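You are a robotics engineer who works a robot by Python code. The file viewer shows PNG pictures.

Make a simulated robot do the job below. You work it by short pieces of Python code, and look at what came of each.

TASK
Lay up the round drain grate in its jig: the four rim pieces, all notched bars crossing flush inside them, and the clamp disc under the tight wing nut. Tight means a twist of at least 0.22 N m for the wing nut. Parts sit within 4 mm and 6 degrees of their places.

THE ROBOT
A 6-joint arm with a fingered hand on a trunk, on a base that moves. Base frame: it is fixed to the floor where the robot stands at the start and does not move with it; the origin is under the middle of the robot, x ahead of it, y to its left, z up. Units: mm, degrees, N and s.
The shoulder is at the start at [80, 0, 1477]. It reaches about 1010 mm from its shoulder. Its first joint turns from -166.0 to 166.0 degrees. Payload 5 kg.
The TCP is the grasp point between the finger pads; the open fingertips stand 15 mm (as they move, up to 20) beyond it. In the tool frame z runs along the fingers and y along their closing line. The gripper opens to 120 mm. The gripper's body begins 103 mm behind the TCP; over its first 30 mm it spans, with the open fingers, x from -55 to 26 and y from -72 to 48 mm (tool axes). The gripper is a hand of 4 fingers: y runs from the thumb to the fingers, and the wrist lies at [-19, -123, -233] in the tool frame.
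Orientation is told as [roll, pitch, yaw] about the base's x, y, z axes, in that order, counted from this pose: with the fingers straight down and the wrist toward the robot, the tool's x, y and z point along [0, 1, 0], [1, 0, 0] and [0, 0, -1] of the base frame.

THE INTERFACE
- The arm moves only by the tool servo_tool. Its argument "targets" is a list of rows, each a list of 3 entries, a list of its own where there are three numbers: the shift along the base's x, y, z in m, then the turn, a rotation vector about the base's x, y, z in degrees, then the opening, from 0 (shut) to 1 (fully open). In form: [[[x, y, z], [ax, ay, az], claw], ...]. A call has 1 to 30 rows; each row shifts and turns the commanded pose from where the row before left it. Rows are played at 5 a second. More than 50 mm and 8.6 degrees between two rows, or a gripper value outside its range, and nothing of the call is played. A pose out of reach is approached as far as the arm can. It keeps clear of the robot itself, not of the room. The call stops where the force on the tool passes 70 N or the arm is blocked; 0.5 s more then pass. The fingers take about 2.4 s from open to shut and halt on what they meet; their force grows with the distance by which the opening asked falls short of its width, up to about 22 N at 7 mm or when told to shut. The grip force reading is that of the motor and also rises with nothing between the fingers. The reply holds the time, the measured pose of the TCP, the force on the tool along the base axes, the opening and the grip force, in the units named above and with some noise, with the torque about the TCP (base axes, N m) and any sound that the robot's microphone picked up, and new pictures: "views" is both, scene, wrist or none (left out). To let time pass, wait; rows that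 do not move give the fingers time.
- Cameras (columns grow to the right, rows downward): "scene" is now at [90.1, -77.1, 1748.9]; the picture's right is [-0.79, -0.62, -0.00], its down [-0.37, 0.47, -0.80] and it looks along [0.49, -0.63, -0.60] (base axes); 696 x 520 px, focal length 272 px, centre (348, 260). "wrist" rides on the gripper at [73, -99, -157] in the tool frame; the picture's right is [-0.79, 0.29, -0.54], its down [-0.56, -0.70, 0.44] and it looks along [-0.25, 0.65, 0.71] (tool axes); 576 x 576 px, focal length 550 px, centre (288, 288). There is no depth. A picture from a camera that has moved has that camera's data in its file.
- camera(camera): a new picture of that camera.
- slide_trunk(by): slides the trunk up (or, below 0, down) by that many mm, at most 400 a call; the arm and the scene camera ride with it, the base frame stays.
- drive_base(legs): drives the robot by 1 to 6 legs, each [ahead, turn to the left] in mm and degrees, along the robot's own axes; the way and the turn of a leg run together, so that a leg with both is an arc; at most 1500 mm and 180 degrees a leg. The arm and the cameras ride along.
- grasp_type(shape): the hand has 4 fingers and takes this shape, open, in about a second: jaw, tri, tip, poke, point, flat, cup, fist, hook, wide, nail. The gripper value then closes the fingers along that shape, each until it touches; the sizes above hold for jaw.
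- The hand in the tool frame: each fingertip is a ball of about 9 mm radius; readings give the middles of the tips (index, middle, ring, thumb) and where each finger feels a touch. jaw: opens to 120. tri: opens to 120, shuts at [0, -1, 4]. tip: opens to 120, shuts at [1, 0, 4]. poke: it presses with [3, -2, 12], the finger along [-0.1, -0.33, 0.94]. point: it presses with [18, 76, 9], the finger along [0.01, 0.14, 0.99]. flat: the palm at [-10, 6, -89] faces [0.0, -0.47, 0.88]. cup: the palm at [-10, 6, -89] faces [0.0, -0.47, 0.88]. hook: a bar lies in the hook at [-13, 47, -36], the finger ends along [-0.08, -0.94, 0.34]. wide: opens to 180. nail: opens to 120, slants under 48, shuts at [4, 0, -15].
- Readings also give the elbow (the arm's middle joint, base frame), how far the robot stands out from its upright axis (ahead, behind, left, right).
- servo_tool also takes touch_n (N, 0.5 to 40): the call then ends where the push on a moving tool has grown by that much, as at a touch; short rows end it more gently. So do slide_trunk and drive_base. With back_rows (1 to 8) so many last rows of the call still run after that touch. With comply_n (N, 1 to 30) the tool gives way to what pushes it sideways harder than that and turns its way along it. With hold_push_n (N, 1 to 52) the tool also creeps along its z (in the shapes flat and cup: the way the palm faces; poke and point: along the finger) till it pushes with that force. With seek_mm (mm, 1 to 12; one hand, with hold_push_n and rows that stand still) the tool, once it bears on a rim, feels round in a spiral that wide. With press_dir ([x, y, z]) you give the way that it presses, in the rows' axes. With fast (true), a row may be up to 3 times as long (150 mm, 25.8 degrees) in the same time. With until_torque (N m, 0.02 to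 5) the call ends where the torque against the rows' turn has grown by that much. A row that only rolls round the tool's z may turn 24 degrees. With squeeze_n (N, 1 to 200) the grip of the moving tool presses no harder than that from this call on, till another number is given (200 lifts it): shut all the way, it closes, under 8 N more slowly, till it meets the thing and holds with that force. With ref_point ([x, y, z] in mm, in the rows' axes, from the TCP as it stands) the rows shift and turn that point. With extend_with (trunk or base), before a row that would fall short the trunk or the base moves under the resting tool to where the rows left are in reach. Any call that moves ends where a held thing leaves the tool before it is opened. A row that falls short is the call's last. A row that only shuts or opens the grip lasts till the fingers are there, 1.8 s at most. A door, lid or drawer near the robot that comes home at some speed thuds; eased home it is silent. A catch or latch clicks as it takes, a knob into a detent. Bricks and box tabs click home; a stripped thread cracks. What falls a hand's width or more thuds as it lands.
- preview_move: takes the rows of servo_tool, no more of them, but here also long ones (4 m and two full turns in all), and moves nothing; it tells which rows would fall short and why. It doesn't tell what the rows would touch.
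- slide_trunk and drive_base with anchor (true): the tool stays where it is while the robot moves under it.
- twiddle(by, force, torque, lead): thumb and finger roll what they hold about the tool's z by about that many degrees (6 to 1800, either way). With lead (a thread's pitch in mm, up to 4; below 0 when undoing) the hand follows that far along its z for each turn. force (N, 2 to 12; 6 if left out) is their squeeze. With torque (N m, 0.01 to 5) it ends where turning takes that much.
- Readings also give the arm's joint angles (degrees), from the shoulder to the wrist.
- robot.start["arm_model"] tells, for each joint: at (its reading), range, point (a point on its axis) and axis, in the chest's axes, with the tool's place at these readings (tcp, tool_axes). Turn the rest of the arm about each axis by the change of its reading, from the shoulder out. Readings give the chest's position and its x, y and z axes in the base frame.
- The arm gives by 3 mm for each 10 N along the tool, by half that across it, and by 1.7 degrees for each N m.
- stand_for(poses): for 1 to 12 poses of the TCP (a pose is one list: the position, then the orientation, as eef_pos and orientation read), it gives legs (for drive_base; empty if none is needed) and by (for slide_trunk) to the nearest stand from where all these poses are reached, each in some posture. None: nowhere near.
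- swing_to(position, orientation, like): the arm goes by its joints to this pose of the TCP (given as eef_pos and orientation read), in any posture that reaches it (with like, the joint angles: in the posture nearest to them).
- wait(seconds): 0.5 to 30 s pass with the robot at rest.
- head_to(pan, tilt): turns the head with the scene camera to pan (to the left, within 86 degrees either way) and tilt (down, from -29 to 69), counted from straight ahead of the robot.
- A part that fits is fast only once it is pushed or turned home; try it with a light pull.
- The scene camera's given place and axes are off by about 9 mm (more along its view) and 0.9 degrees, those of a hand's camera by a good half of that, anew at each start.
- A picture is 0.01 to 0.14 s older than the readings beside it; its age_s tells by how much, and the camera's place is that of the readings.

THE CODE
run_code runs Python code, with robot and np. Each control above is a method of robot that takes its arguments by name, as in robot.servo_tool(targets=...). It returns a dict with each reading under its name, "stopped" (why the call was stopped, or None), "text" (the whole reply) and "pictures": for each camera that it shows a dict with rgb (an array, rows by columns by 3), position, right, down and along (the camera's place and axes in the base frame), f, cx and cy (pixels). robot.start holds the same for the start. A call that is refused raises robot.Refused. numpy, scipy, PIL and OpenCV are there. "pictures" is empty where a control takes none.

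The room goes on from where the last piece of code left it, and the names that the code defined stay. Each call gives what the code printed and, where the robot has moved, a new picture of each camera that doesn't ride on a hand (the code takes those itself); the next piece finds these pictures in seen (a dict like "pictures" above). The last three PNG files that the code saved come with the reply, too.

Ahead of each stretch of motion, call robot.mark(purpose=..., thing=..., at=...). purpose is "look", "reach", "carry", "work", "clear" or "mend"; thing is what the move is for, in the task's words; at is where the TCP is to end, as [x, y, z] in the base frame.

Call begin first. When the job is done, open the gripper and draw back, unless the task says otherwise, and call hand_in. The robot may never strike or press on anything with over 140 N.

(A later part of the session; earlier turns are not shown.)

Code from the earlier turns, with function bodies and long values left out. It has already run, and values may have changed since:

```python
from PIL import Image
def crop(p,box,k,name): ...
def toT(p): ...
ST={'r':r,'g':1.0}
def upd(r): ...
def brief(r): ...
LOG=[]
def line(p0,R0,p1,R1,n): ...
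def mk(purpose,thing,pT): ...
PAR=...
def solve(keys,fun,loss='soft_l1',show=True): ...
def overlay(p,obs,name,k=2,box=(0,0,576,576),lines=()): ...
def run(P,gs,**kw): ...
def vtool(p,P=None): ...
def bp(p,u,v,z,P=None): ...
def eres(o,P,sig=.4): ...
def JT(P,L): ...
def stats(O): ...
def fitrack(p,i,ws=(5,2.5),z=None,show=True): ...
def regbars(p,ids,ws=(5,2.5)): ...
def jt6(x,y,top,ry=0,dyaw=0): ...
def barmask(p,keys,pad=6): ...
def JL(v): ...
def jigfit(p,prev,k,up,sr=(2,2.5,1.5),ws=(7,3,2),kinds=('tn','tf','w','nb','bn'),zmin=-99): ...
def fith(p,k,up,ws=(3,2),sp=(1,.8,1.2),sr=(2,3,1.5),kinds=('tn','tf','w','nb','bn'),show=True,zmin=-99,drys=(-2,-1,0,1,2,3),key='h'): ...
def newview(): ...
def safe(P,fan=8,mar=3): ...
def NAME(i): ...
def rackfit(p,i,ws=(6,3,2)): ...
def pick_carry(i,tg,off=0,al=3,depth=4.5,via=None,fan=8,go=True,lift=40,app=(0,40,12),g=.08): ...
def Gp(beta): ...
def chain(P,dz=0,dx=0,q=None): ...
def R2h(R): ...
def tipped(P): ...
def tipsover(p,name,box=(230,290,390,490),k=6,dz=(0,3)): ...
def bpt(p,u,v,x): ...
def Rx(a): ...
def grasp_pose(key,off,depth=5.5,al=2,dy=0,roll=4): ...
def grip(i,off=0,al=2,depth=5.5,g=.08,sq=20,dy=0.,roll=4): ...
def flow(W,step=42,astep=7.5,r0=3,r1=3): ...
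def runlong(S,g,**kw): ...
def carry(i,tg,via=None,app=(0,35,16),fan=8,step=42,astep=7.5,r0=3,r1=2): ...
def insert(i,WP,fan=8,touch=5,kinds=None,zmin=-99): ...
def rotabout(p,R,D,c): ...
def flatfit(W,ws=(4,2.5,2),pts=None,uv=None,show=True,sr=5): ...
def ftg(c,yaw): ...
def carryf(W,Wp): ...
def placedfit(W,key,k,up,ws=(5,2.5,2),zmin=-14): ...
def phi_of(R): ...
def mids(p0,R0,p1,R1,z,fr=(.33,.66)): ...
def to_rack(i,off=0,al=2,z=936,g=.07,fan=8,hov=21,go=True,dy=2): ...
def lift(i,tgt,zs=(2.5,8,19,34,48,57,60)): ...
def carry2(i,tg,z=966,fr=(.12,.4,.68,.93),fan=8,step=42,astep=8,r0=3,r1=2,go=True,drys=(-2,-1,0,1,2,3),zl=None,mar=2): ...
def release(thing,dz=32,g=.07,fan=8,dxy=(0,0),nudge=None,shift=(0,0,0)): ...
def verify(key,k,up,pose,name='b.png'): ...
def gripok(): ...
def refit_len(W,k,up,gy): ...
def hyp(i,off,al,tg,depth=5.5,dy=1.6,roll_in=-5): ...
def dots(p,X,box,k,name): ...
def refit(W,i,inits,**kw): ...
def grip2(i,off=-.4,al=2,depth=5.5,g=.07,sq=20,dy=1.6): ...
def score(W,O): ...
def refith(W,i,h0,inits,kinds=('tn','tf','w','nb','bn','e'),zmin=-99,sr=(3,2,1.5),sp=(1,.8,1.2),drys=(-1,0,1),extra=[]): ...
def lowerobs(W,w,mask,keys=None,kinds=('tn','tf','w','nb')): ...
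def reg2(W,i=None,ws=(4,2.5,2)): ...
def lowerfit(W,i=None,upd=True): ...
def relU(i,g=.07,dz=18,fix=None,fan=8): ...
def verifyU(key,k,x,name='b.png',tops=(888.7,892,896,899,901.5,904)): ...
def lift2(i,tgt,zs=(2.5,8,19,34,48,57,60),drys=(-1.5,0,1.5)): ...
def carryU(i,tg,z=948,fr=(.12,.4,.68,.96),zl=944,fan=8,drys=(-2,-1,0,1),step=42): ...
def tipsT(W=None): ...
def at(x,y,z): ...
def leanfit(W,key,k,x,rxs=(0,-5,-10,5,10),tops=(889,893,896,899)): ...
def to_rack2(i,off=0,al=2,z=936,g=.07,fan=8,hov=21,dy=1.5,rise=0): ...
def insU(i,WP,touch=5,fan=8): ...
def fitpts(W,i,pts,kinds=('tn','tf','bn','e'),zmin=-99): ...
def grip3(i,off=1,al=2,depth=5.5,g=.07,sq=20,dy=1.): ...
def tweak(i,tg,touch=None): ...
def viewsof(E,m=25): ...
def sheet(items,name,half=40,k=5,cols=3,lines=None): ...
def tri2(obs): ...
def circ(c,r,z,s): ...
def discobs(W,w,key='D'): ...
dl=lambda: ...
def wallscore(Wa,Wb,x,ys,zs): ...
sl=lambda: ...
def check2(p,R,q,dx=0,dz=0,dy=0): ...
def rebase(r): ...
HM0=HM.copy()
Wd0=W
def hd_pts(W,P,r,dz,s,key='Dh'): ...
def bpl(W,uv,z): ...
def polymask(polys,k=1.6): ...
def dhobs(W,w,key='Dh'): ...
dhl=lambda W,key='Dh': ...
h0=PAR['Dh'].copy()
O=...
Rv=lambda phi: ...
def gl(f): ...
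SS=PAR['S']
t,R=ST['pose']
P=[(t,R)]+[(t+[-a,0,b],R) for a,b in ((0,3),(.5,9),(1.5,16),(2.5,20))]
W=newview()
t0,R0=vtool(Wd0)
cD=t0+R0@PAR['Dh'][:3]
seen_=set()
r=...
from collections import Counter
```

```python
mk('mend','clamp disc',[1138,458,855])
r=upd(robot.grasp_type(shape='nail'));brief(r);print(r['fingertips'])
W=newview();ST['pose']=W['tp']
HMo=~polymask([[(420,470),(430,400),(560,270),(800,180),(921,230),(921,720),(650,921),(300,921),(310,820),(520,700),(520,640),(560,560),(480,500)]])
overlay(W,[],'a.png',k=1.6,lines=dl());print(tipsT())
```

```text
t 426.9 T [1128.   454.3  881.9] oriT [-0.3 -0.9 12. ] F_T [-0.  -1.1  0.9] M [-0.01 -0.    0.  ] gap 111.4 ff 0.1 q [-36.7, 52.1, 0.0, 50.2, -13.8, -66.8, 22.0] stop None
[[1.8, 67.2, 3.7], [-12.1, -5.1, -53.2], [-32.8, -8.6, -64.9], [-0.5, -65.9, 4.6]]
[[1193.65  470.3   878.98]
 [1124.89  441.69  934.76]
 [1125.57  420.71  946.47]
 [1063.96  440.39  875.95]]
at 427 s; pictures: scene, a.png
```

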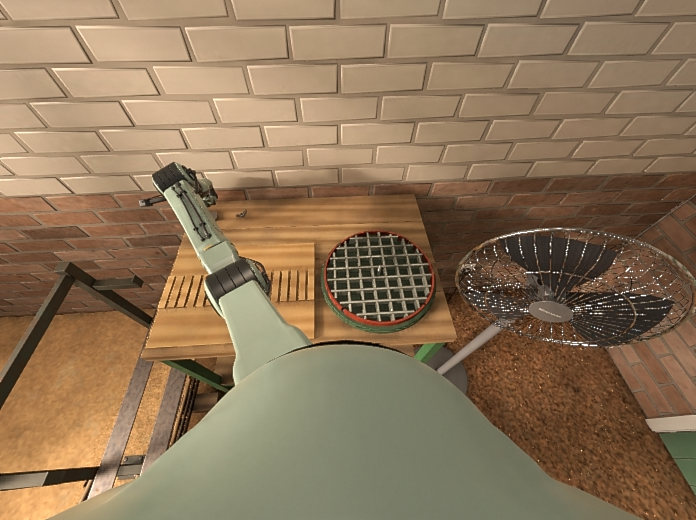

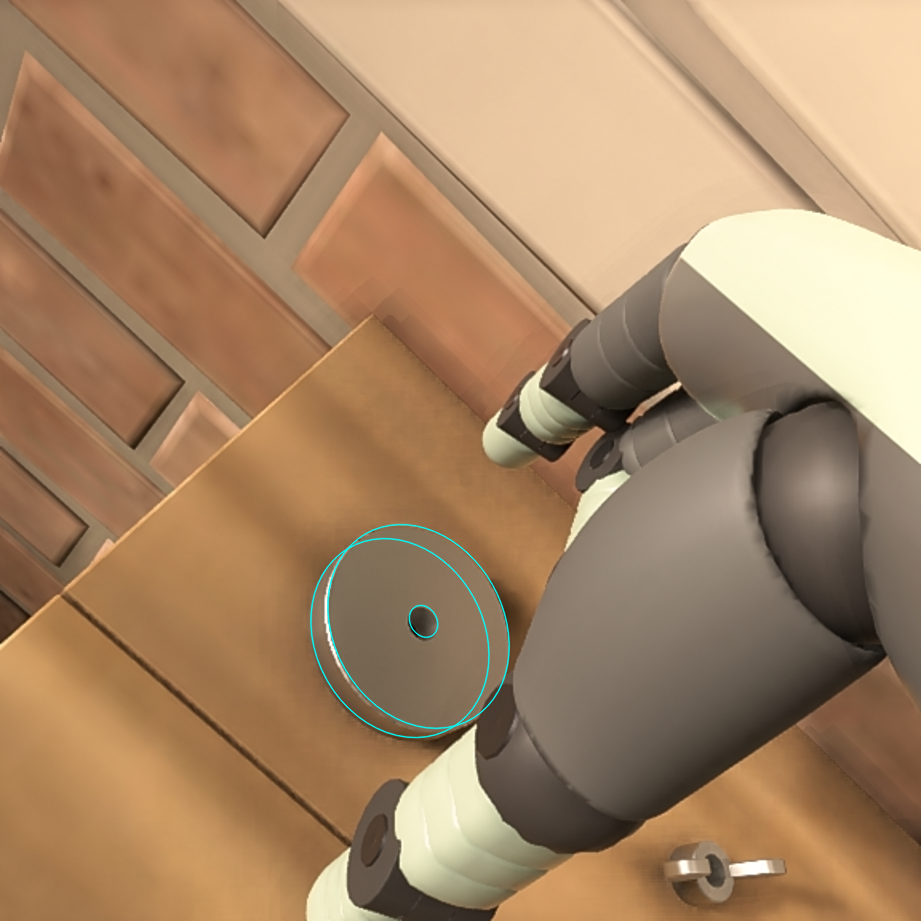

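```python
HM=HMo.astype(np.uint8) if HM0.dtype!=bool else HMo
d0=PAR['D'].copy()
for w in (3,2):
    O=discobs(W,w);solve(['D'],lambda P:[eres(o,P) for o in O]+[(P['D']-d0)/[5,5,.3,.1,.2,.1]])
t,R=ST['pose'];R1=Rv(12);D=PAR['D']
p1=np.array([D[0],D[1],877])-R1@np.array([3,-1,0]);print(p1)
mk('reach','clamp disc',[p1[0],p1[1],845])
P=[(t,R)]+line(t,R,p1,R1,5)+[(p1,R1)]
r=run(P,[.84,.75,.66,.57,.48,.48])
W=newview();overlay(W,[],'a.png',k=1.6,lines=dl());print(tipsT(),ST['r']['fingertips'])
```

```text
D [1137.26  457.48  858.73   27.8    10.04    4.42] +- [0.22 0.11 0.28 0.07 0.25 0.07]
cost 18.77352705713777 82
D [1137.16  457.45  858.81   27.87    9.93    4.44] +- [0.23 0.11 0.31 0.08 0.2  0.07]
cost 3.818895709263402 79
[1138.76  454.73  877.  ]
t 428.7 T [1138.3  454.9  876.5] oriT [ 0.1  0.2 12. ] F_T [-0.5 -0.3 -0.3] M [-0.    0.01  0.01] gap 60.4 ff 0.0 q [-36.0, 55.0, 0.0, 43.8, -13.1, -64.2, 22.0] stop None
   pose [1138.27  455.    876.41] err [-0.49  0.27 -0.59] [0.06 0.16 0.03] tips [-0.8, 37.2, -4.5] [-0.3, -40.1, -4.7] []
[[1174.83  461.96  880.81]
 [1136.51  441.86  931.1 ]
 [1136.88  421.06  941.28]
 [1099.13  446.35  881.21]] [[-0.8, 37.2, -4.5], [-12.4, -4.6, -54.7], [-32.8, -8.6, -64.9], [-0.3, -40.1, -4.7]]
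at 429 s; pictures: scene, a.png
```

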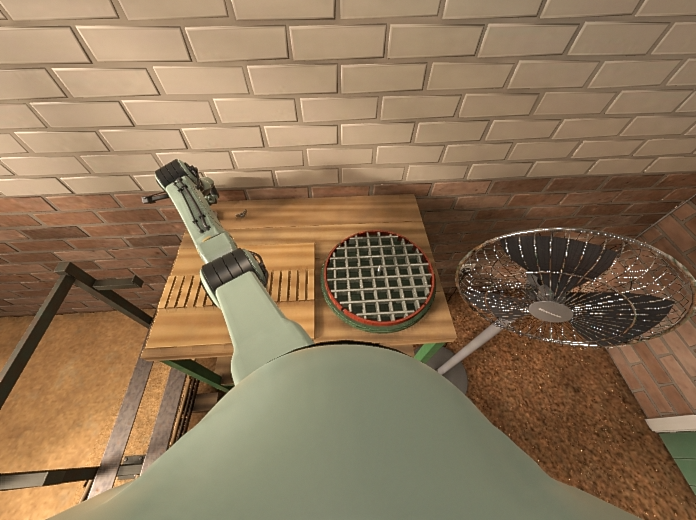

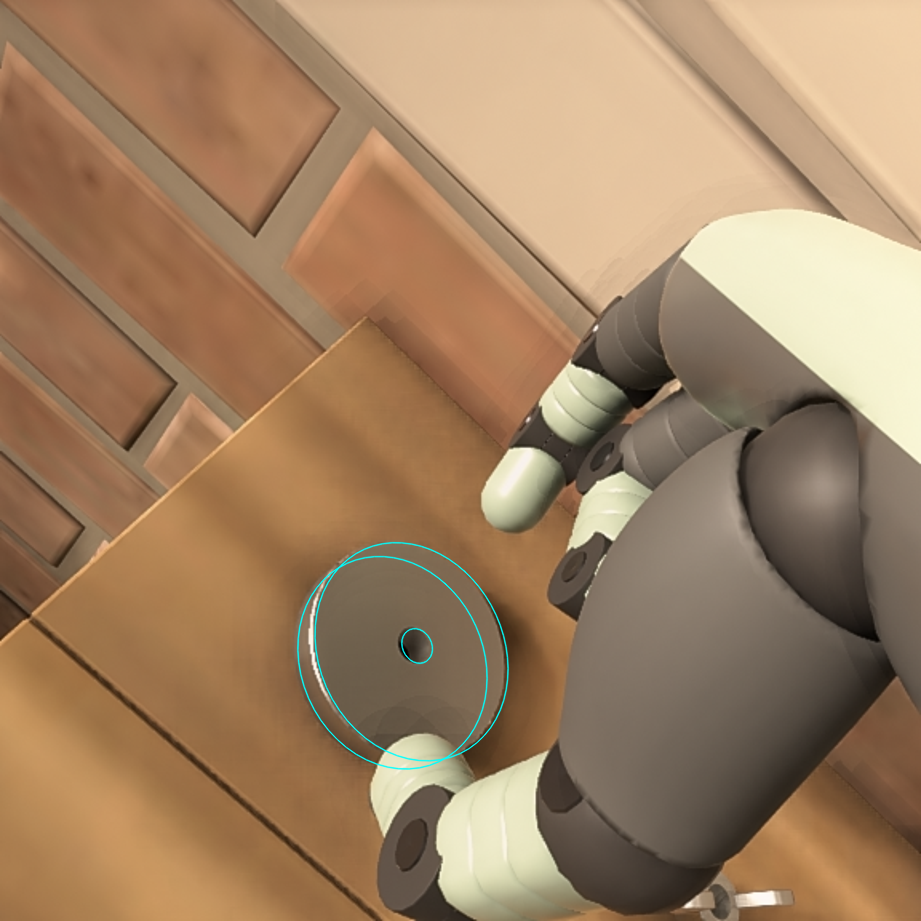

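```python
HMo=~polymask([[(470,540),(470,470),(560,290),(800,180),(921,230),(921,921),(360,921),(360,760),(410,722),(470,745),(540,740),(545,560)]]);HM=HMo
d0=PAR['D'].copy()
for w in (3,2):
    O=discobs(W,w);solve(['D'],lambda P:[eres(o,P) for o in O]+[(P['D']-d0)/[5,5,.3,.1,.2,.1]])
t,R=ST['pose'];D=PAR['D']
p1=np.array([D[0],D[1],843])-R1@np.array([2.0,-1.3,0]);print(p1,t)
pa=np.r_[p1[:2],868]
P=[(t,R),(pa,R1)]+line(pa,R1,p1,R1,5)
r=run(P,[.44]*6,touch_n=4)
W=newview();overlay(W,[],'a.png',k=1.6,lines=dl());print(tipsT(),ST['r']['fingertips'],ST['r'].get('touch'))
```

```text
D [1136.54  458.13  858.73   27.8    10.03    4.45] +- [0.21 0.11 0.3  0.08 0.2  0.06]
cost 14.256614366218257 76
D [1136.53  458.21  858.76   27.84    9.97    4.46] +- [0.2  0.1  0.28 0.07 0.18 0.06]
cost 3.9335737610747987 77
[1138.22  456.52  843.  ] [1138.27  455.    876.41]
t 430.3 T [1139.3  455.6  856.4] oriT [ 0.1  0.2 12. ] F_T [-0.8  0.3  0.2] M [0.01 0.01 0.02] gap 52.7 ff 0.1 q [-36.2, 55.4, 0.0, 39.9, -13.6, -60.7, 23.1] stop stopped in row 5: the force on the tool changed by as much as was asked; the commanded pose now lies on the row's line, as far along as the tool got
   pose [1139.17  456.52  857.38] err [ 0.95 -0.01 14.38] [0.11 0.12 0.06] tips [2.2, 36.3, -11.6] [1.6, -36.8, -12.0] ["stopped in row 5: the force on the tool changed by as much as was asked; the commanded pose now lies on the row's line, as far along as the tool got"]
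[[1174.23  466.24  868.92]
 [1137.62  444.1   912.36]
 [1137.93  422.15  922.91]
 [1102.87  450.37  869.44]] [[2.2, 36.3, -11.6], [-11.7, -4.2, -55.0], [-33.2, -8.5, -65.6], [1.6, -36.8, -12.0]] None
at 430 s; pictures: scene, a.png
```

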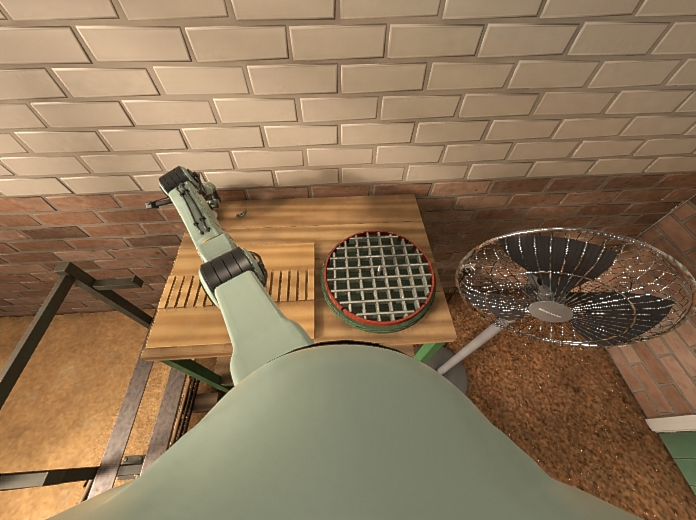

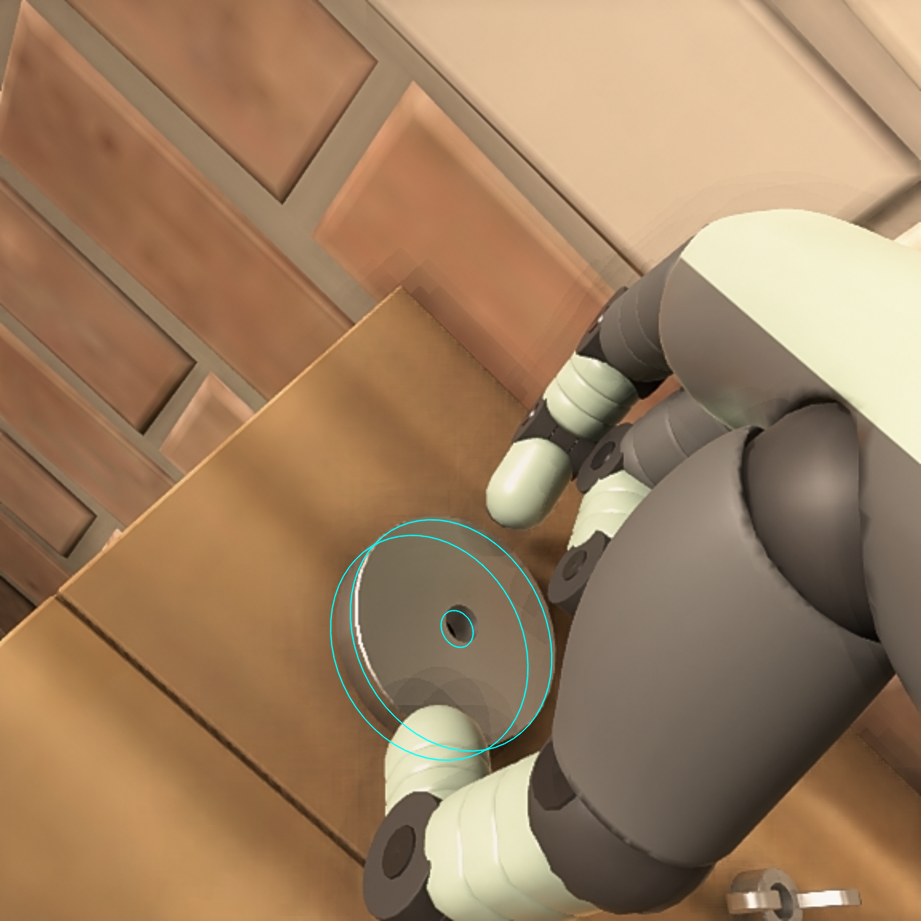

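```python
HMo=~polymask([[(475,535),(475,470),(560,290),(800,180),(921,230),(921,921),(360,921),(375,740),(395,700),(440,695),(495,735),(545,735),(542,560)]]);HM=HMo
d0=PAR['D'].copy()
for w in (3,2):
    O=discobs(W,w);solve(['D'],lambda P:[eres(o,P) for o in O]+[(P['D']-d0)/[5,5,.3,.1,.2,.1]])
t,R=ST['pose'];D=PAR['D'];print('disc in tool',R.T@(D[:3]-t))
p1=np.array([D[0],D[1],843])-R1@np.array([2.2,0.8,0]);print(p1,t)
pa=np.r_[p1[:2],t[2]]
P=[(t,R),(pa,R1),(pa-[0,0,1],R1)]+line(pa-[0,0,1],R1,p1,R1,4)
r=run(P,[.44]*6,touch_n=4)
W=newview();overlay(W,[],'a.png',k=1.6,lines=dl());print(tipsT(),ST['r']['fingertips'],ST['r'].get('touch'))
```

```text
D [1137.53  458.09  858.92   27.99   10.8     4.31] +- [0.44 0.18 0.35 0.12 0.81 0.13]
cost 32.02133203212085 34
D [1138.34  457.81  858.86   27.88   12.39    4.42] +- [0.26 0.12 0.3  0.08 0.37 0.07]
cost 20.192549709811345 46
disc in tool [ 1.44 -0.54 -1.48]
[1138.02  455.49  843.  ] [1139.17  456.52  857.38]
t 432.1 T [1138.5  455.4  850.1] oriT [-0.  -0.4 12. ] F_T [1.  0.9 0.9] M [-0.02  0.   -0.02] gap 52.7 ff 0.1 q [-36.2, 54.5, 0.0, 40.1, -14.0, -59.7, 23.4] stop stopped in row 6: the force on the tool changed by as much as was asked; the commanded pose now lies on the row's line, as far along as the tool got
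   pose [1138.41  455.37  849.75] err [ 0.39 -0.12  6.75] [ 0.05 -0.39  0.02] tips [2.2, 36.3, -11.6] [2.5, -37.9, -12.9] ['touch: [[3.9, 30.0, -6.0], -, -, -]', "stopped in row 6: the force on the tool changed by as much as was asked; the commanded pose now lies on the row's line, as far along as the tool got"]
[[1173.37  465.07  861.6 ]
 [1136.36  443.    904.73]
 [1136.56  421.07  915.31]
 [1100.73  449.92  862.39]] [[2.2, 36.3, -11.6], [-11.7, -4.2, -55.0], [-33.2, -8.5, -65.6], [2.5, -37.9, -12.9]] [[3.9, 30.0, -6.0], None, None, None]
at 432 s; pictures: scene, a.png
```

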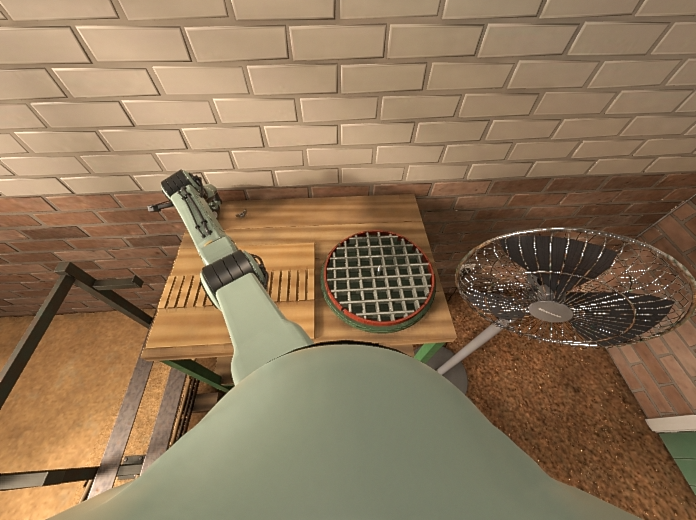

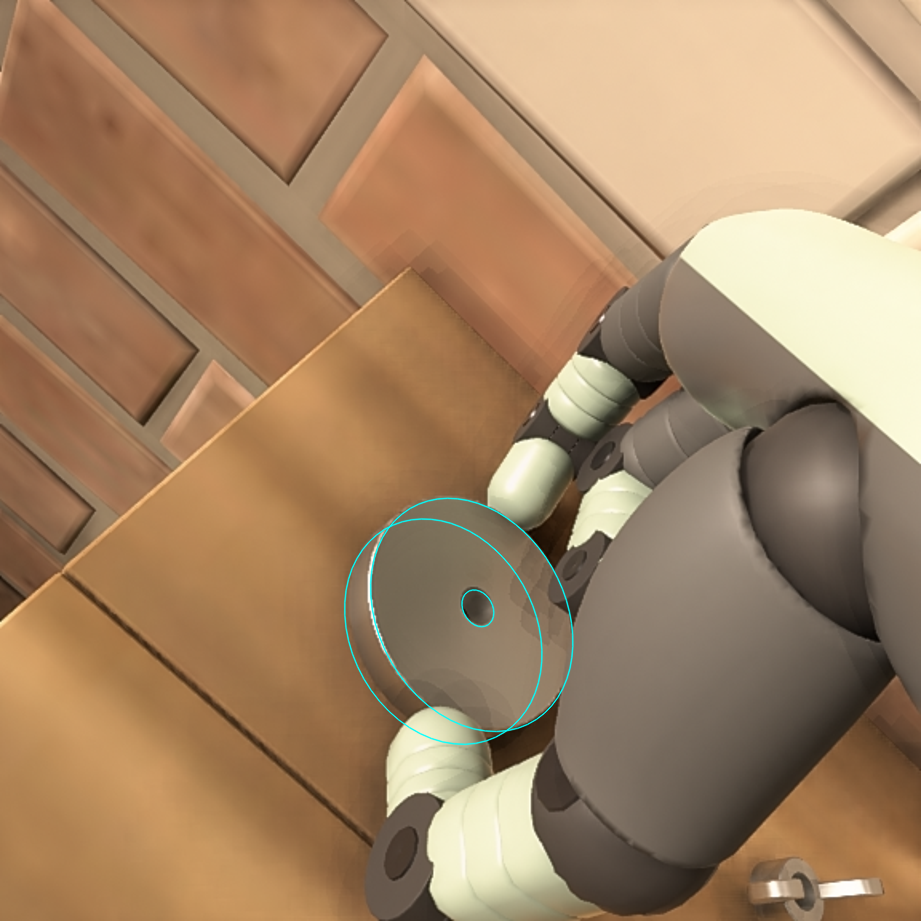

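```python
PAR['D'][4]=9.9
P=[ST['pose']]*11
r=run(P,[.44]*4+[0]*6,hold_push_n=4,squeeze_n=12)
W=newview();overlay(W,[],'a.png',k=1.6,lines=dl());print(tipsT(),ST['r']['fingertips'],ST['r'].get('touch'))
```

```text
t 434.7 T [1137.9  455.6  849.2] oriT [ 0.1 -0.4 12.1] F_T [-0.7 -1.5  3.7] M [ 0.04 -0.01  0.04] gap 51.5 ff 11.5 q [-36.2, 54.6, 0.0, 39.6, -14.0, -59.3, 23.5] stop None
   pose [1138.1   455.66  848.67] err [-0.3   0.28 -1.08] [ 0.09 -0.04  0.07] tips [2.2, 33.6, -11.5] [0.5, -35.8, -12.9] ['mean force: [-0.75, -0.06, 3.27]', 'touch: [[4.1, 28.1, -9.9], -, -, [2.0, -27.7, -10.8]]']
[[1170.41  464.81  860.44]
 [1136.83  443.77  916.94]
 [1137.81  422.09  927.29]
 [1102.9   448.62  861.29]] [[2.2, 33.6, -11.5], [-11.3, -3.2, -68.3], [-32.7, -6.7, -78.7], [0.5, -35.8, -12.9]] [[4.1, 28.1, -9.9], None, None, [2.0, -27.7, -10.8]]
at 435 s; pictures: scene, a.png
```

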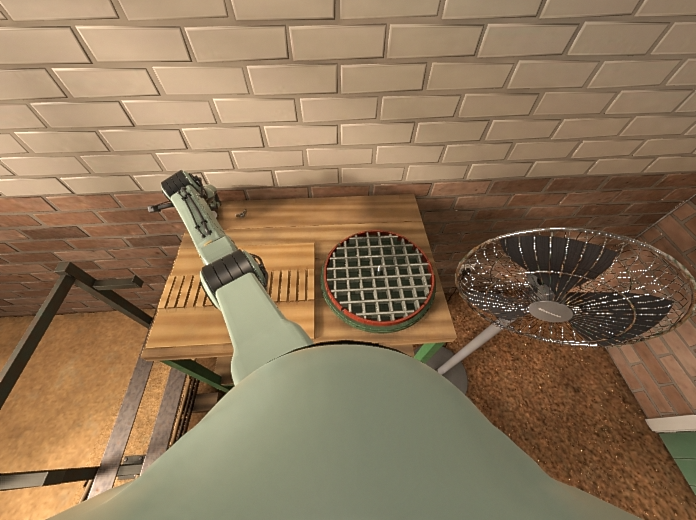

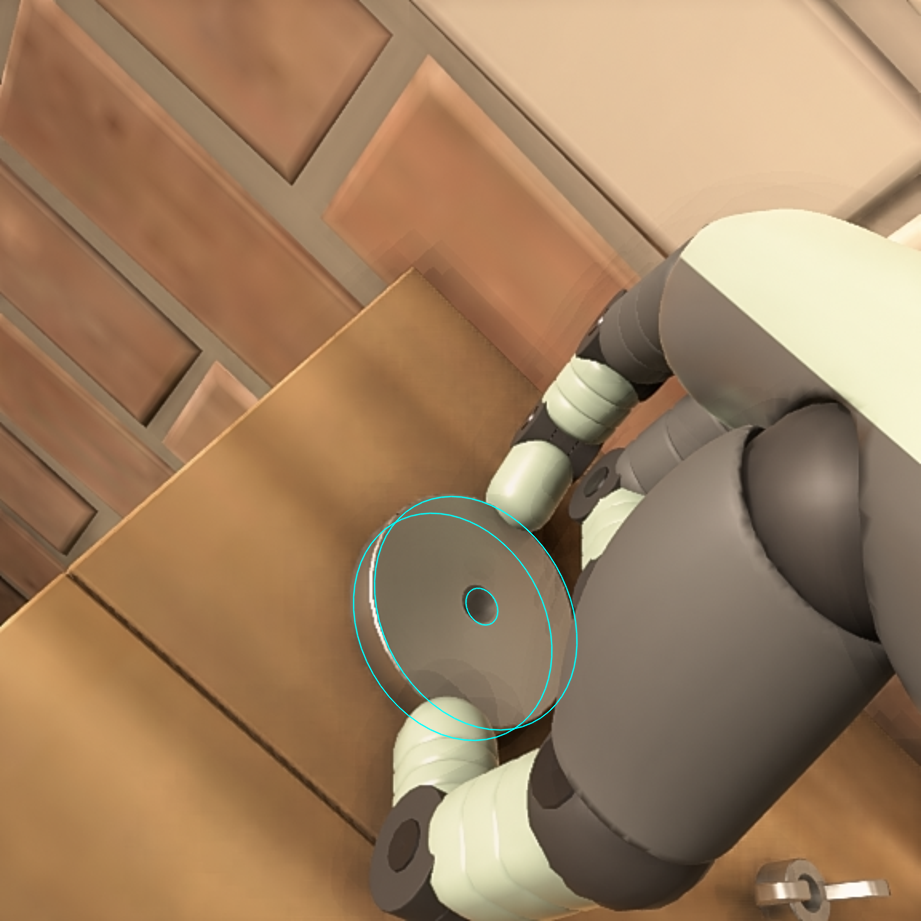

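```python
Wd1=W;t,R=vtool(W)
HMd=~polymask([[(478,535),(478,470),(560,290),(800,180),(921,230),(921,921),(360,921),(385,735),(405,692),(450,688),(503,735),(545,735),(545,680),(570,600),(560,545)]])
PAR['Dh']=np.array([1.5,-.3,-10.8,0,0]);h0=PAR['Dh'].copy();DT=9.9
for w in (4,2.5):
    O=dhobs(W,w);solve(['Dh'],lambda P:[eres(o,P) for o in O]+[(P['Dh']-h0)/[5,5,1,1,1]],show=w<3)
PAR['Dh_tab']=PAR['Dh'].copy()
t,R=ST['pose']
mk('carry','clamp disc',[SS[0],SS[1],888])
P=[(t,R)]+[(t+[0,0,b],R) for b in (2,6,11,13)]
r=run(P,[0]*4,squeeze_n=12)
print(r.get('touch'),r['fingertips'])
W=newview();h0=PAR['Dh'].copy()
for w in (4,2.5):
    O=dhobs(W,w);solve(['Dh'],lambda P:[eres(o,P) for o in O]+[(P['Dh']-h0)/[5,5,1.5,3,3]],show=w<3)
overlay(W,O,'a.png',k=4,box=(190,280,400,480),lines=dhl(W,'Dh_tab'))
```

```text
Dh [  3.3    0.26 -11.02   0.6   -0.03] +- [0.21 0.37 0.56 0.54 0.47]
cost 6.494348835746416 71
t 435.8 T [1137.8  455.1  857.7] oriT [ 0.  -0.4 12.1] F_T [ 0.3  0.6 -2.3] M [-0.02  0.03  0.  ] gap 51.9 ff 11.8 q [-36.2, 54.5, 0.0, 41.8, -13.8, -61.3, 23.0] stop None
   pose [1137.94  455.57  858.18] err [-0.16 -0.09 -3.5 ] [-0.05  0.09 -0.02] tips [2.2, 33.6, -11.5] [0.5, -35.8, -12.9] ['touch: [[3.9, 27.6, -10.7], -, -, [3.0, -27.5, -11.0]]']
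[[3.9, 27.6, -10.7], None, None, [3.0, -27.5, -11.0]] [[2.2, 33.6, -11.5], [-11.3, -3.2, -68.3], [-32.8, -4.8, -77.5], [0.5, -35.8, -12.9]]
Dh [  3.79   0.23 -10.35   0.42  -0.35] +- [0.21 0.37 0.57 0.59 0.5 ]
cost 2.3503618629660643 74
at 436 s; pictures: scene, a.png
```

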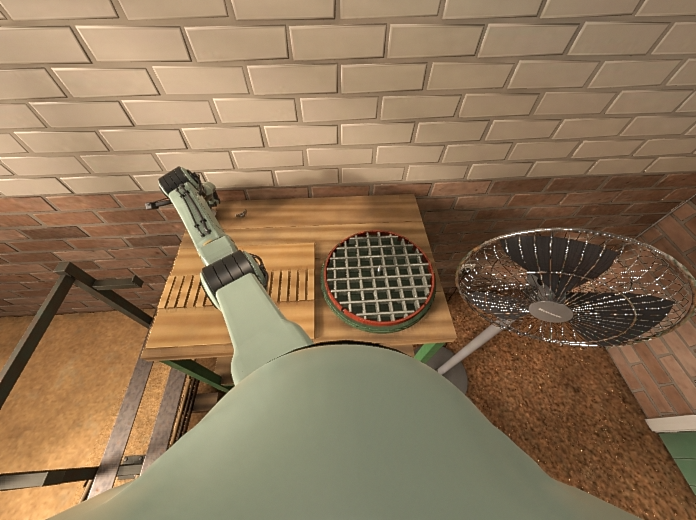

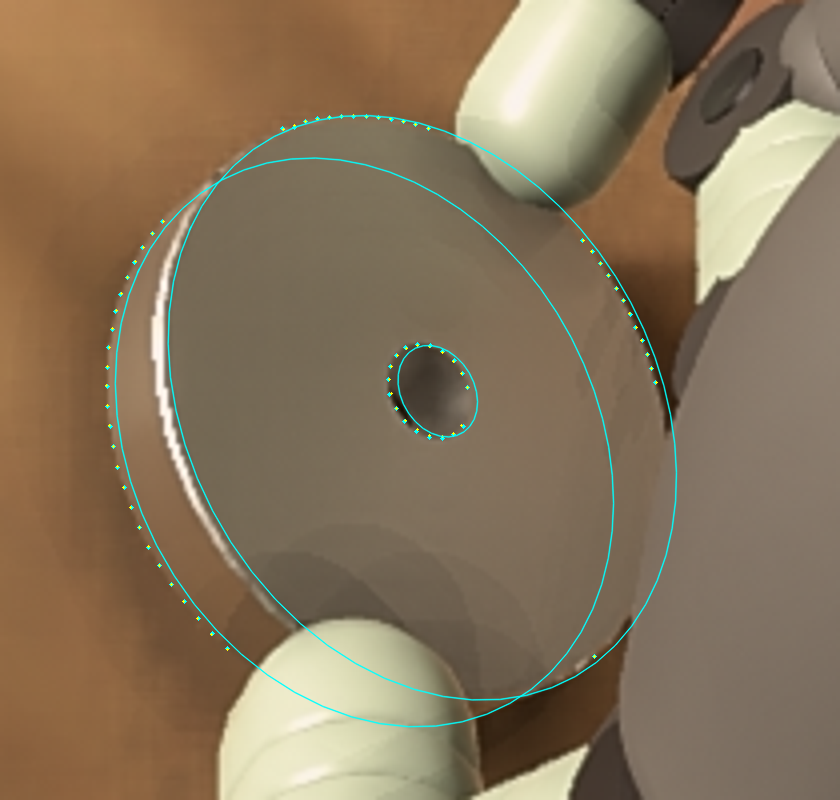

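```python
PAR['Dh_1']=PAR['Dh'].copy()
r=upd(robot.wait(seconds=1.0));brief(r);print(r.get('touch'),r['fingertips'],r.get('mean force'))
def fitdh(W,show=True,sz=1.0):
    h0=PAR['Dh'].copy()
    for w in (4,2.5):
        O=dhobs(W,w);solve(['Dh'],lambda P:[eres(o,P) for o in O]+[(P['Dh']-h0)/[5,5,sz,3,3]],show=show and w<3)
    return O
W=newview();O=fitdh(W,sz=1.5)
overlay(W,O,'a.png',k=4,box=(190,280,400,480),lines=dhl(W,'Dh_1'))
```

```text
t 436.8 T [1138.6  456.3  858.9] oriT [ 0.  -0.4 12.1] F_T [-0.3 -0.6  0.2] M [-0.01  0.01 -0.01] gap 25.0 ff 0.0 q [-36.2, 54.5, 0.0, 41.8, -13.8, -61.4, 23.0] stop None
None [[4.0, 18.7, -14.1], [-10.7, -5.3, -56.5], [-32.7, -9.3, -65.3], [3.3, -26.1, -15.6]] [0.09, 0.11, -0.24]
Dh [  8.31  -8.22 -23.04   6.     4.03] +- [0.79 1.11 1.78 1.21 0.88]
cost 34.65434621457421 27
at 437 s; pictures: scene, a.png
```

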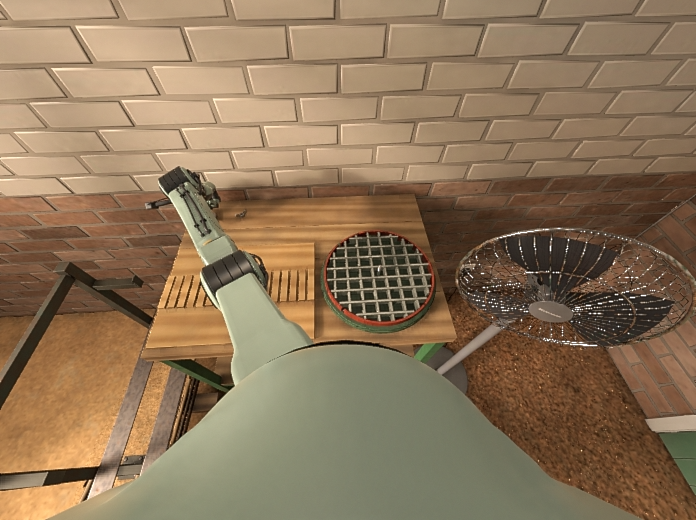

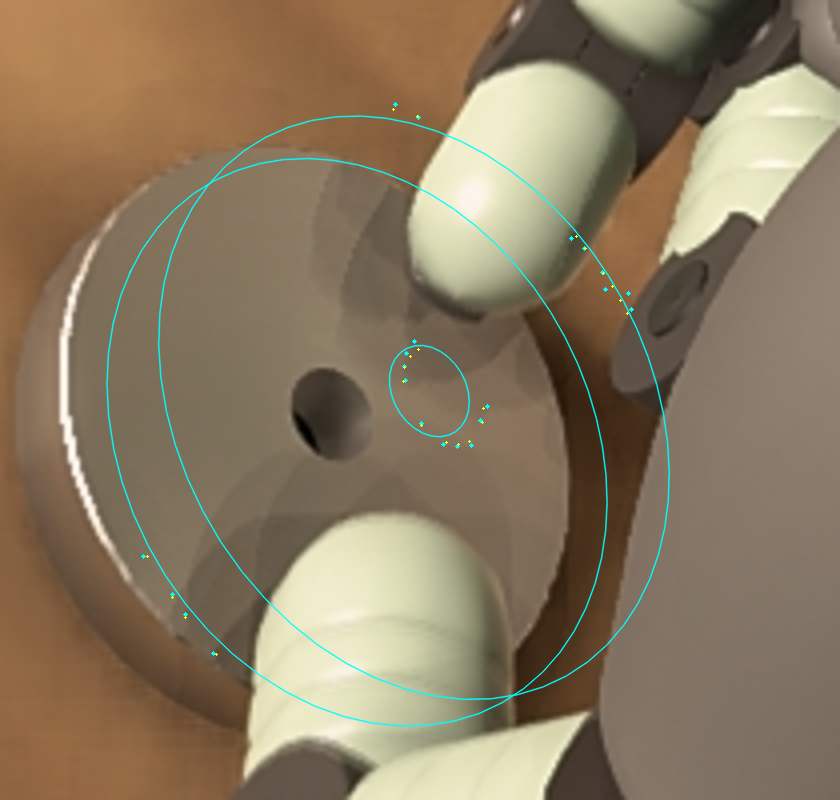

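```python
W=newview();print(ST['r']['finger_gap'])
t0,R0=vtool(Wd1);c0=t0+R0@PAR['Dh_tab'][:3];print('before',c0)
c=bp(W,190+332/4,280+414/4,858.8);print(c, 'shift in tool',R0.T@(c-c0))
PAR['D'][:2]=c[:2];PAR['D'][2:]=[858.8,27.82,9.9,4.43]
HM=~polymask([[(455,530),(478,460),(560,290),(800,180),(921,230),(921,921),(360,921),(385,735),(405,660),(450,600),(515,660),(515,735),(545,735),(545,680),(545,600),(500,585)]])
d0=PAR['D'].copy()
for w in (3,2):
    O=discobs(W,w);solve(['D'],lambda P:[eres(o,P) for o in O]+[(P['D']-d0)/[5,5,.3,.1,.2,.1]],show=w<3)
overlay(W,[],'a.png',k=1.6,lines=dl())
crop(Wd1,(190,280,400,480),4,'b.png')
```

```text
25.0
before [1137.58  458.9   859.7 ]
[1136.18  463.72  858.8 ] shift in tool [ 5.   -0.37  0.9 ]
D [1136.18  463.72  858.86   27.85    9.96    4.46] +- [0.22 0.1  0.28 0.07 0.18 0.07]
cost 3.4346995902484077 54
at 438 s; pictures: a.png, b.png
```

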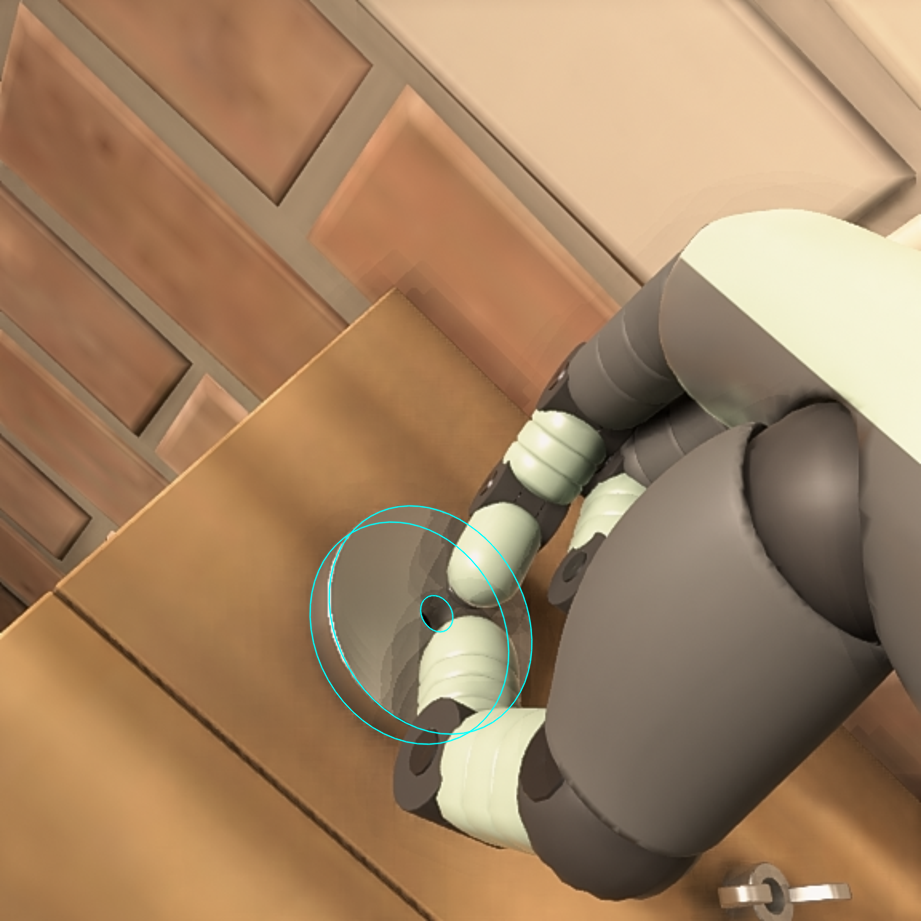

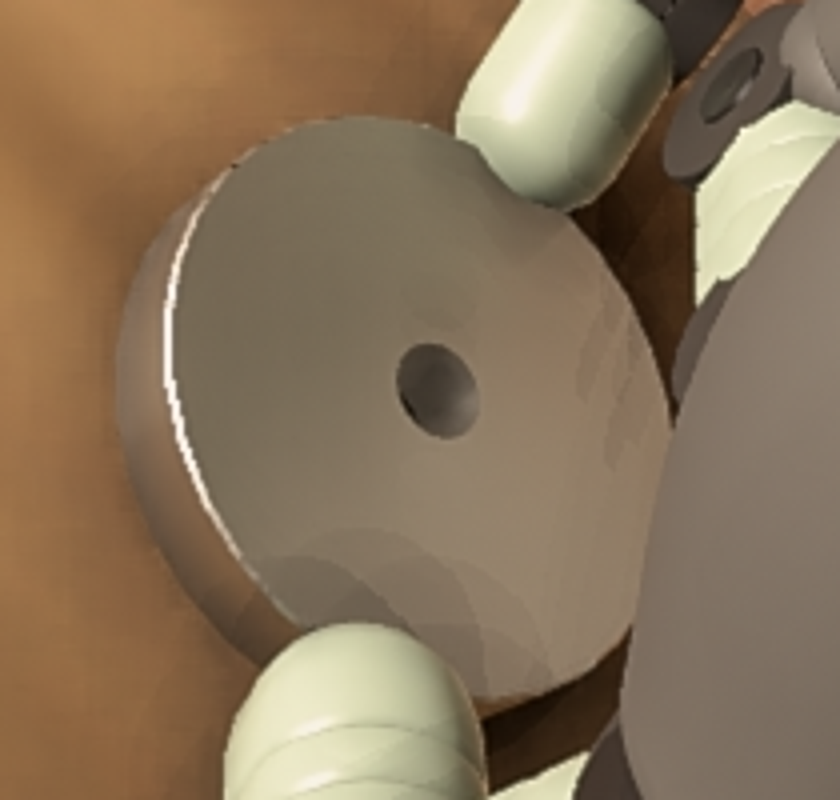

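```python
for i,p in enumerate(LOG):
    r=p.get('r')
    if r and r['finger_force']>5 and i>100 and i<172: print(i,r['clock'],r['shape'],r['finger_gap'],r['finger_force'],np.round(toT(r['eef_pos'])),np.round(toT(r['contact_force']),1),r.get('mean force'))
print({k:np.round(v,1) for k,v in PAR.items() if not k.startswith('v') and len(np.atleast_1d(v))<14})
```

```text
101 264.4 tri 1.1 20.3 [848. 348. 944.] [-0.5  0.1 -2.3] None
102 267.3 tri 1.1 19.9 [862. -38. 917.] [-0.1 -0.4 -2.9] None
103 268.8 tri 1.0 19.7 [861. -33. 890.] [-0.9  0.  -1.9] None
106 275.1 tri 1.3 20.0 [848. 324. 882.] [ 0.3 -0.5 -0.2] None
107 276.9 tri 0.4 20.0 [848. 324. 945.] [-0.2  0.3 -3.1] None
108 282.6 tri 0.0 19.9 [ 862. -136.  920.] [ 0.3 -0.3 -2.5] None
109 284.3 tri 0.0 20.0 [ 862. -140.  888.] [ 0.5  0.2 -1.9] None
112 293.3 tri 1.8 18.0 [848. 299. 885.] [-0.4  1.  -0.1] None
113 295.3 tri 0.0 20.0 [849. 300. 945.] [ 0.2  1.1 -2. ] None
114 298.5 tri 0.0 19.8 [916. -88. 921.] [ 0.4 -0.3 -2.5] None
115 300.7 tri 0.0 19.6 [918. -88. 903.] [ 0.6  0.2 -1.2] None
118 307.8 tri 1.6 20.1 [867. 274. 883.] [ 0.6 -0.5  0.8] None
119 309.7 tri 1.6 19.8 [868. 274. 943.] [-0.5 -0.6 -2.3] None
120 313.0 tri 1.6 20.1 [ 880. -105.  924.] [-0.2  1.3 -1.9] None
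121 314.5 tri 1.5 20.5 [ 880. -107.  905.] [-0.3  0.5  0.8] None
127 326.1 tri 1.8 19.4 [849. 249. 884.] [-0.3 -1.1 -0.4] None
128 327.8 tri 1.8 19.9 [849. 248. 942.] [-0.8 -0.6  0.1] None
129 331.1 tri 2.4 20.2 [987. -88. 921.] [ 0.4 -1.   0.1] None
130 332.3 tri 2.4 20.2 [988. -89. 902.] [ 0.3 -0.2 -0.1] None
133 338.6 tri 0.4 20.0 [848. 223. 883.] [-0.1 -0.4 -0.2] None
134 340.3 tri 0.0 20.2 [848. 225. 943.] [-0.2  0.1 -0.7] None
135 343.6 tri 0.0 19.5 [734. -86. 920.] [ 0.3 -0.3 -1.3] None
136 344.7 tri 0.0 19.5 [736. -87. 904.] [ 0.5 -0.3  1.8] None
139 351.6 tri 2.0 18.1 [848. 200. 885.] [0.4 0.1 1.5] None
140 352.6 tri 1.0 19.9 [847. 200. 884.] [-0.3 -0.8  0. ] [-1.12, 0.24, -0.28]
141 354.4 tri 1.1 19.7 [848. 199. 945.] [ 0.2 -0.1 -2.2] None
142 357.7 tri 1.1 20.2 [808. -85. 920.] [ 0.5  0.  -2.3] None
143 359.6 tri 0.2 20.0 [810. -85. 904.] [-0.6 -1.7  0.3] None
144 360.2 tri 0.2 20.1 [810. -85. 904.] [ 0.5 -0.6 -0.1] None
145 360.7 tri 0.2 20.2 [811. -87. 903.] [-0.2  0.5  1.2] None
148 367.7 tri 0.3 20.3 [848. 174. 883.] [ 0.7 -0.7  0.3] [-0.34, 0.14, 0.33]
149 369.5 tri 0.2 20.4 [849. 174. 945.] [ 0.1  0.3 -2.9] None
150 372.9 tri 0.2 19.2 [951. -88. 919.] [-0.1 -0.4 -2.4] None
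151 374.6 tri 0.2 19.5 [951. -87. 906.] [ 0.7  0.6 -1.4] None
154 382.4 tri 1.1 20.3 [877. 149. 883.] [-0.6 -2.3  0.9] [-0.84, -0.34, 0.15]
155 384.4 tri 1.0 19.9 [876. 149. 944.] [-0.3  1.  -2.8] None
156 387.6 tri 1.0 19.6 [ 842. -114.  923.] [-0.7  0.2 -2.7] None
157 389.2 tri 0.9 19.8 [ 844. -114.  905.] [-0.7  0.2 -2.6] None
158 389.8 tri 0.9 19.7 [ 844. -115.  905.] [ 0.9 -1.1 -2.6] None
161 397.7 tri 1.6 20.0 [851. 122. 883.] [-0.8  0.3 -0.5] [-0.38, 0.23, -0.16]
162 399.4 tri 1.8 20.5 [850. 124. 944.] [ 0.6 -0.8 -1.4] None
163 402.7 tri 1.8 19.3 [771. -87. 920.] [-0.2 -0.1 -1.7] None
164 404.4 tri 2.5 20.0 [771. -87. 904.] [-0.7  0.  -0.7] None
165 404.8 tri 2.5 20.3 [771. -88. 902.] [-0.4  1.4 -1.8] None
{'cal': array([ -0.4,   0.8, -14.5,  -0.2,   0.3,   0.6]), 'J': array([861.2, -85.7, 871.4,  -0.4,  36. ,  14.3,  14.3,  14.3,  14.3]), 'rim': array([149.8, 154.5,  24.8,  43.7]), 'zt': array([848.9]), 'ball': array([8.8]), 'r4': array([ 949.5, -122.6,   -0.6]), 'r3': array([1017.2, -147. ,   -0.5]), 'h': array([771.2, -85.1, 895. ,   0. ,   0. , -90.4]), 'blk': array([14.8,  1.6,  7.7,  1.6]), 'sb': array([129.9, 148.3,  11.5,  -0.4]), 'pin': array([152.3,  11.4]), 'scal': array([0., 0., 0., 0., 0., 0.]), 'r2': array([1004.6,  170.9,    2.2]), 'r1': array([1188. ,  337.3,  180.2]), 'bar': array([ 4.9, 25. ,  3. , 12.5,  1.5,  1.5]), 'b1': array([848.2, 496.6, 884.2,  -0.1,   0. ,  -0.4]), 'hl': array([147.9]), 'b2': array([849.2, 472.2, 884.3,  -0.3,  -0. ,  -0.4]), 'b3': array([848.3, 446.5, 884.2,  -0.3,   0. ,  -0.5]), 'b4': array([848.2, 422.7, 884.2,   0.2,   0. ,  -0.4]), 'b5': array([848.4, 396.7, 884.3,  -0.3,   0. ,  -0.4]), 'b6': array([849.4, 371.3, 884.3,  -0.3,   0. ,  -0.5]), 'b7': array([848.4, 347.4, 884.2,  -0. ,   0. ,  -0.4]), 'b8': array([847.9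, 321.9, 883.9,   0. ,   0. ,  -0.3]), 'b9': array([848.4, 296.6, 884.3,   0.6,   0. ,  -0.4]), 'b10': array([848.9, 271.5, 884.3,   0.6,   0. ,  -0.3]), 'b11': array([848.6, 247.1, 884.3,   0.5,   0. ,  -0.4]), 'b12': array([847.6, 222. , 884.3,   0.9,   0. ,  -0.4]), 'b13': array([848.3, 197.2, 884.1,   1. ,   0. ,  -0.3]), 'b14': array([847.9, 171.7, 884.3,   0.2,   0. ,  -0.4]), 'b15': array([847.7, 147.5, 884.3,   0.3,   0. ,  -0.4]), 'b16': array([847.5, 122. , 884.2,   0.7,   0. ,  -0.4]), 'L18': array([861.8, -68.2, 888.7,   0. ,  -0. ,  -0.2]), 'f2': array([713.1, 384.6, 886.8,  90. ,   0. , -90.7]), 'L90': array([861.8,   4.2, 888.7,   0. ,   0. ,  -0.8]), 'b4l': array([849.3, 415.9, 882.3,  13.6,  -0. ,  -0.4]), 'R90': array([ 859.9, -175.6,  888.7,    0.3,    0. ,   -0.3]), 'R18': array([ 861. , -104. ,  888.7,    2.9,    0. ,   -0.2]), 'L126': array([862.1,  40.2, 888.7,  -0.1,   0. ,  -0.8]), 'R126': array([ 860.7, -211.7,  888.4,   -2.2,    0.2,  179.7]), 'L54': array([861.6, -31.7, 888.7,  -0.2,   0. ,  -0.3]), 'R54': array([ 861.2, -139.8,  888.6,    0. ,    0. ,  179.6]), 'U+54': array([914.9, -86.1, 888.3,   0. ,   0. , -90.4]), 'U+18': array([878.9, -85.9, 888.3,   0. ,   0. , -90.4]), 'U+126': array([987. , -86.6, 888.3,   0. ,   0. , -90.4]), 'U-126': array([735. , -84.9, 888.3,   0. ,   0. , -90.4]), 'U-54': array([807. , -85.4, 888.3,   0. ,   0. , -90.4]), 'U+90': array([951. , -86.3, 888.3,   0. ,   0. , -90.4]), 'U-18': array([842.9, -85.6, 888.3,   0. ,   0. , -90.4]), 'U-90': array([770.8, -85.1, 888.3,   0. ,   0. , -90.4]), 'D': array([1136.2,  463.7,  858.9,   27.8,   10. ,    4.5]), 'N': array([1141.9,  348.5,  849.1,  125. ]), 'S': array([861.3, -85.6, 918.2]), 'D0': array([1151.1,  460.2,  858.7,   27.8,    9.8,    4.4]), 'Dh': array([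  8.3,  -8.2, -23. ,   6. ,   4. ]), 'Dh_tab': array([  3.3,   0.3, -11. ,   0.6,  -0. ]), 'Dh_1': array([  3.8,   0.2, -10.4,   0.4,  -0.3])}
at 438 s; pictures: none, as the robot has not moved
```

```python
box=(230,290,400,460);k=4
ims=[np.array(Image.fromarray(LOG[i]['rgb']).crop(box).resize((170*k,170*k),Image.BICUBIC)) for i in (107,108)]
for im in ims:
    for x in range(0,680,68): im[:,x]=(0,255,255);im[x,:]=(0,255,255)
Image.fromarray(np.hstack(ims)).save('a.png')
sc=seen['scene'] if 'scene' in seen else robot.camera(camera='scene')['pictures']['scene']
crop(sc,(120,150,470,380),4,'b.png')
```

```text
at 438 s; pictures: a.png, b.png
```

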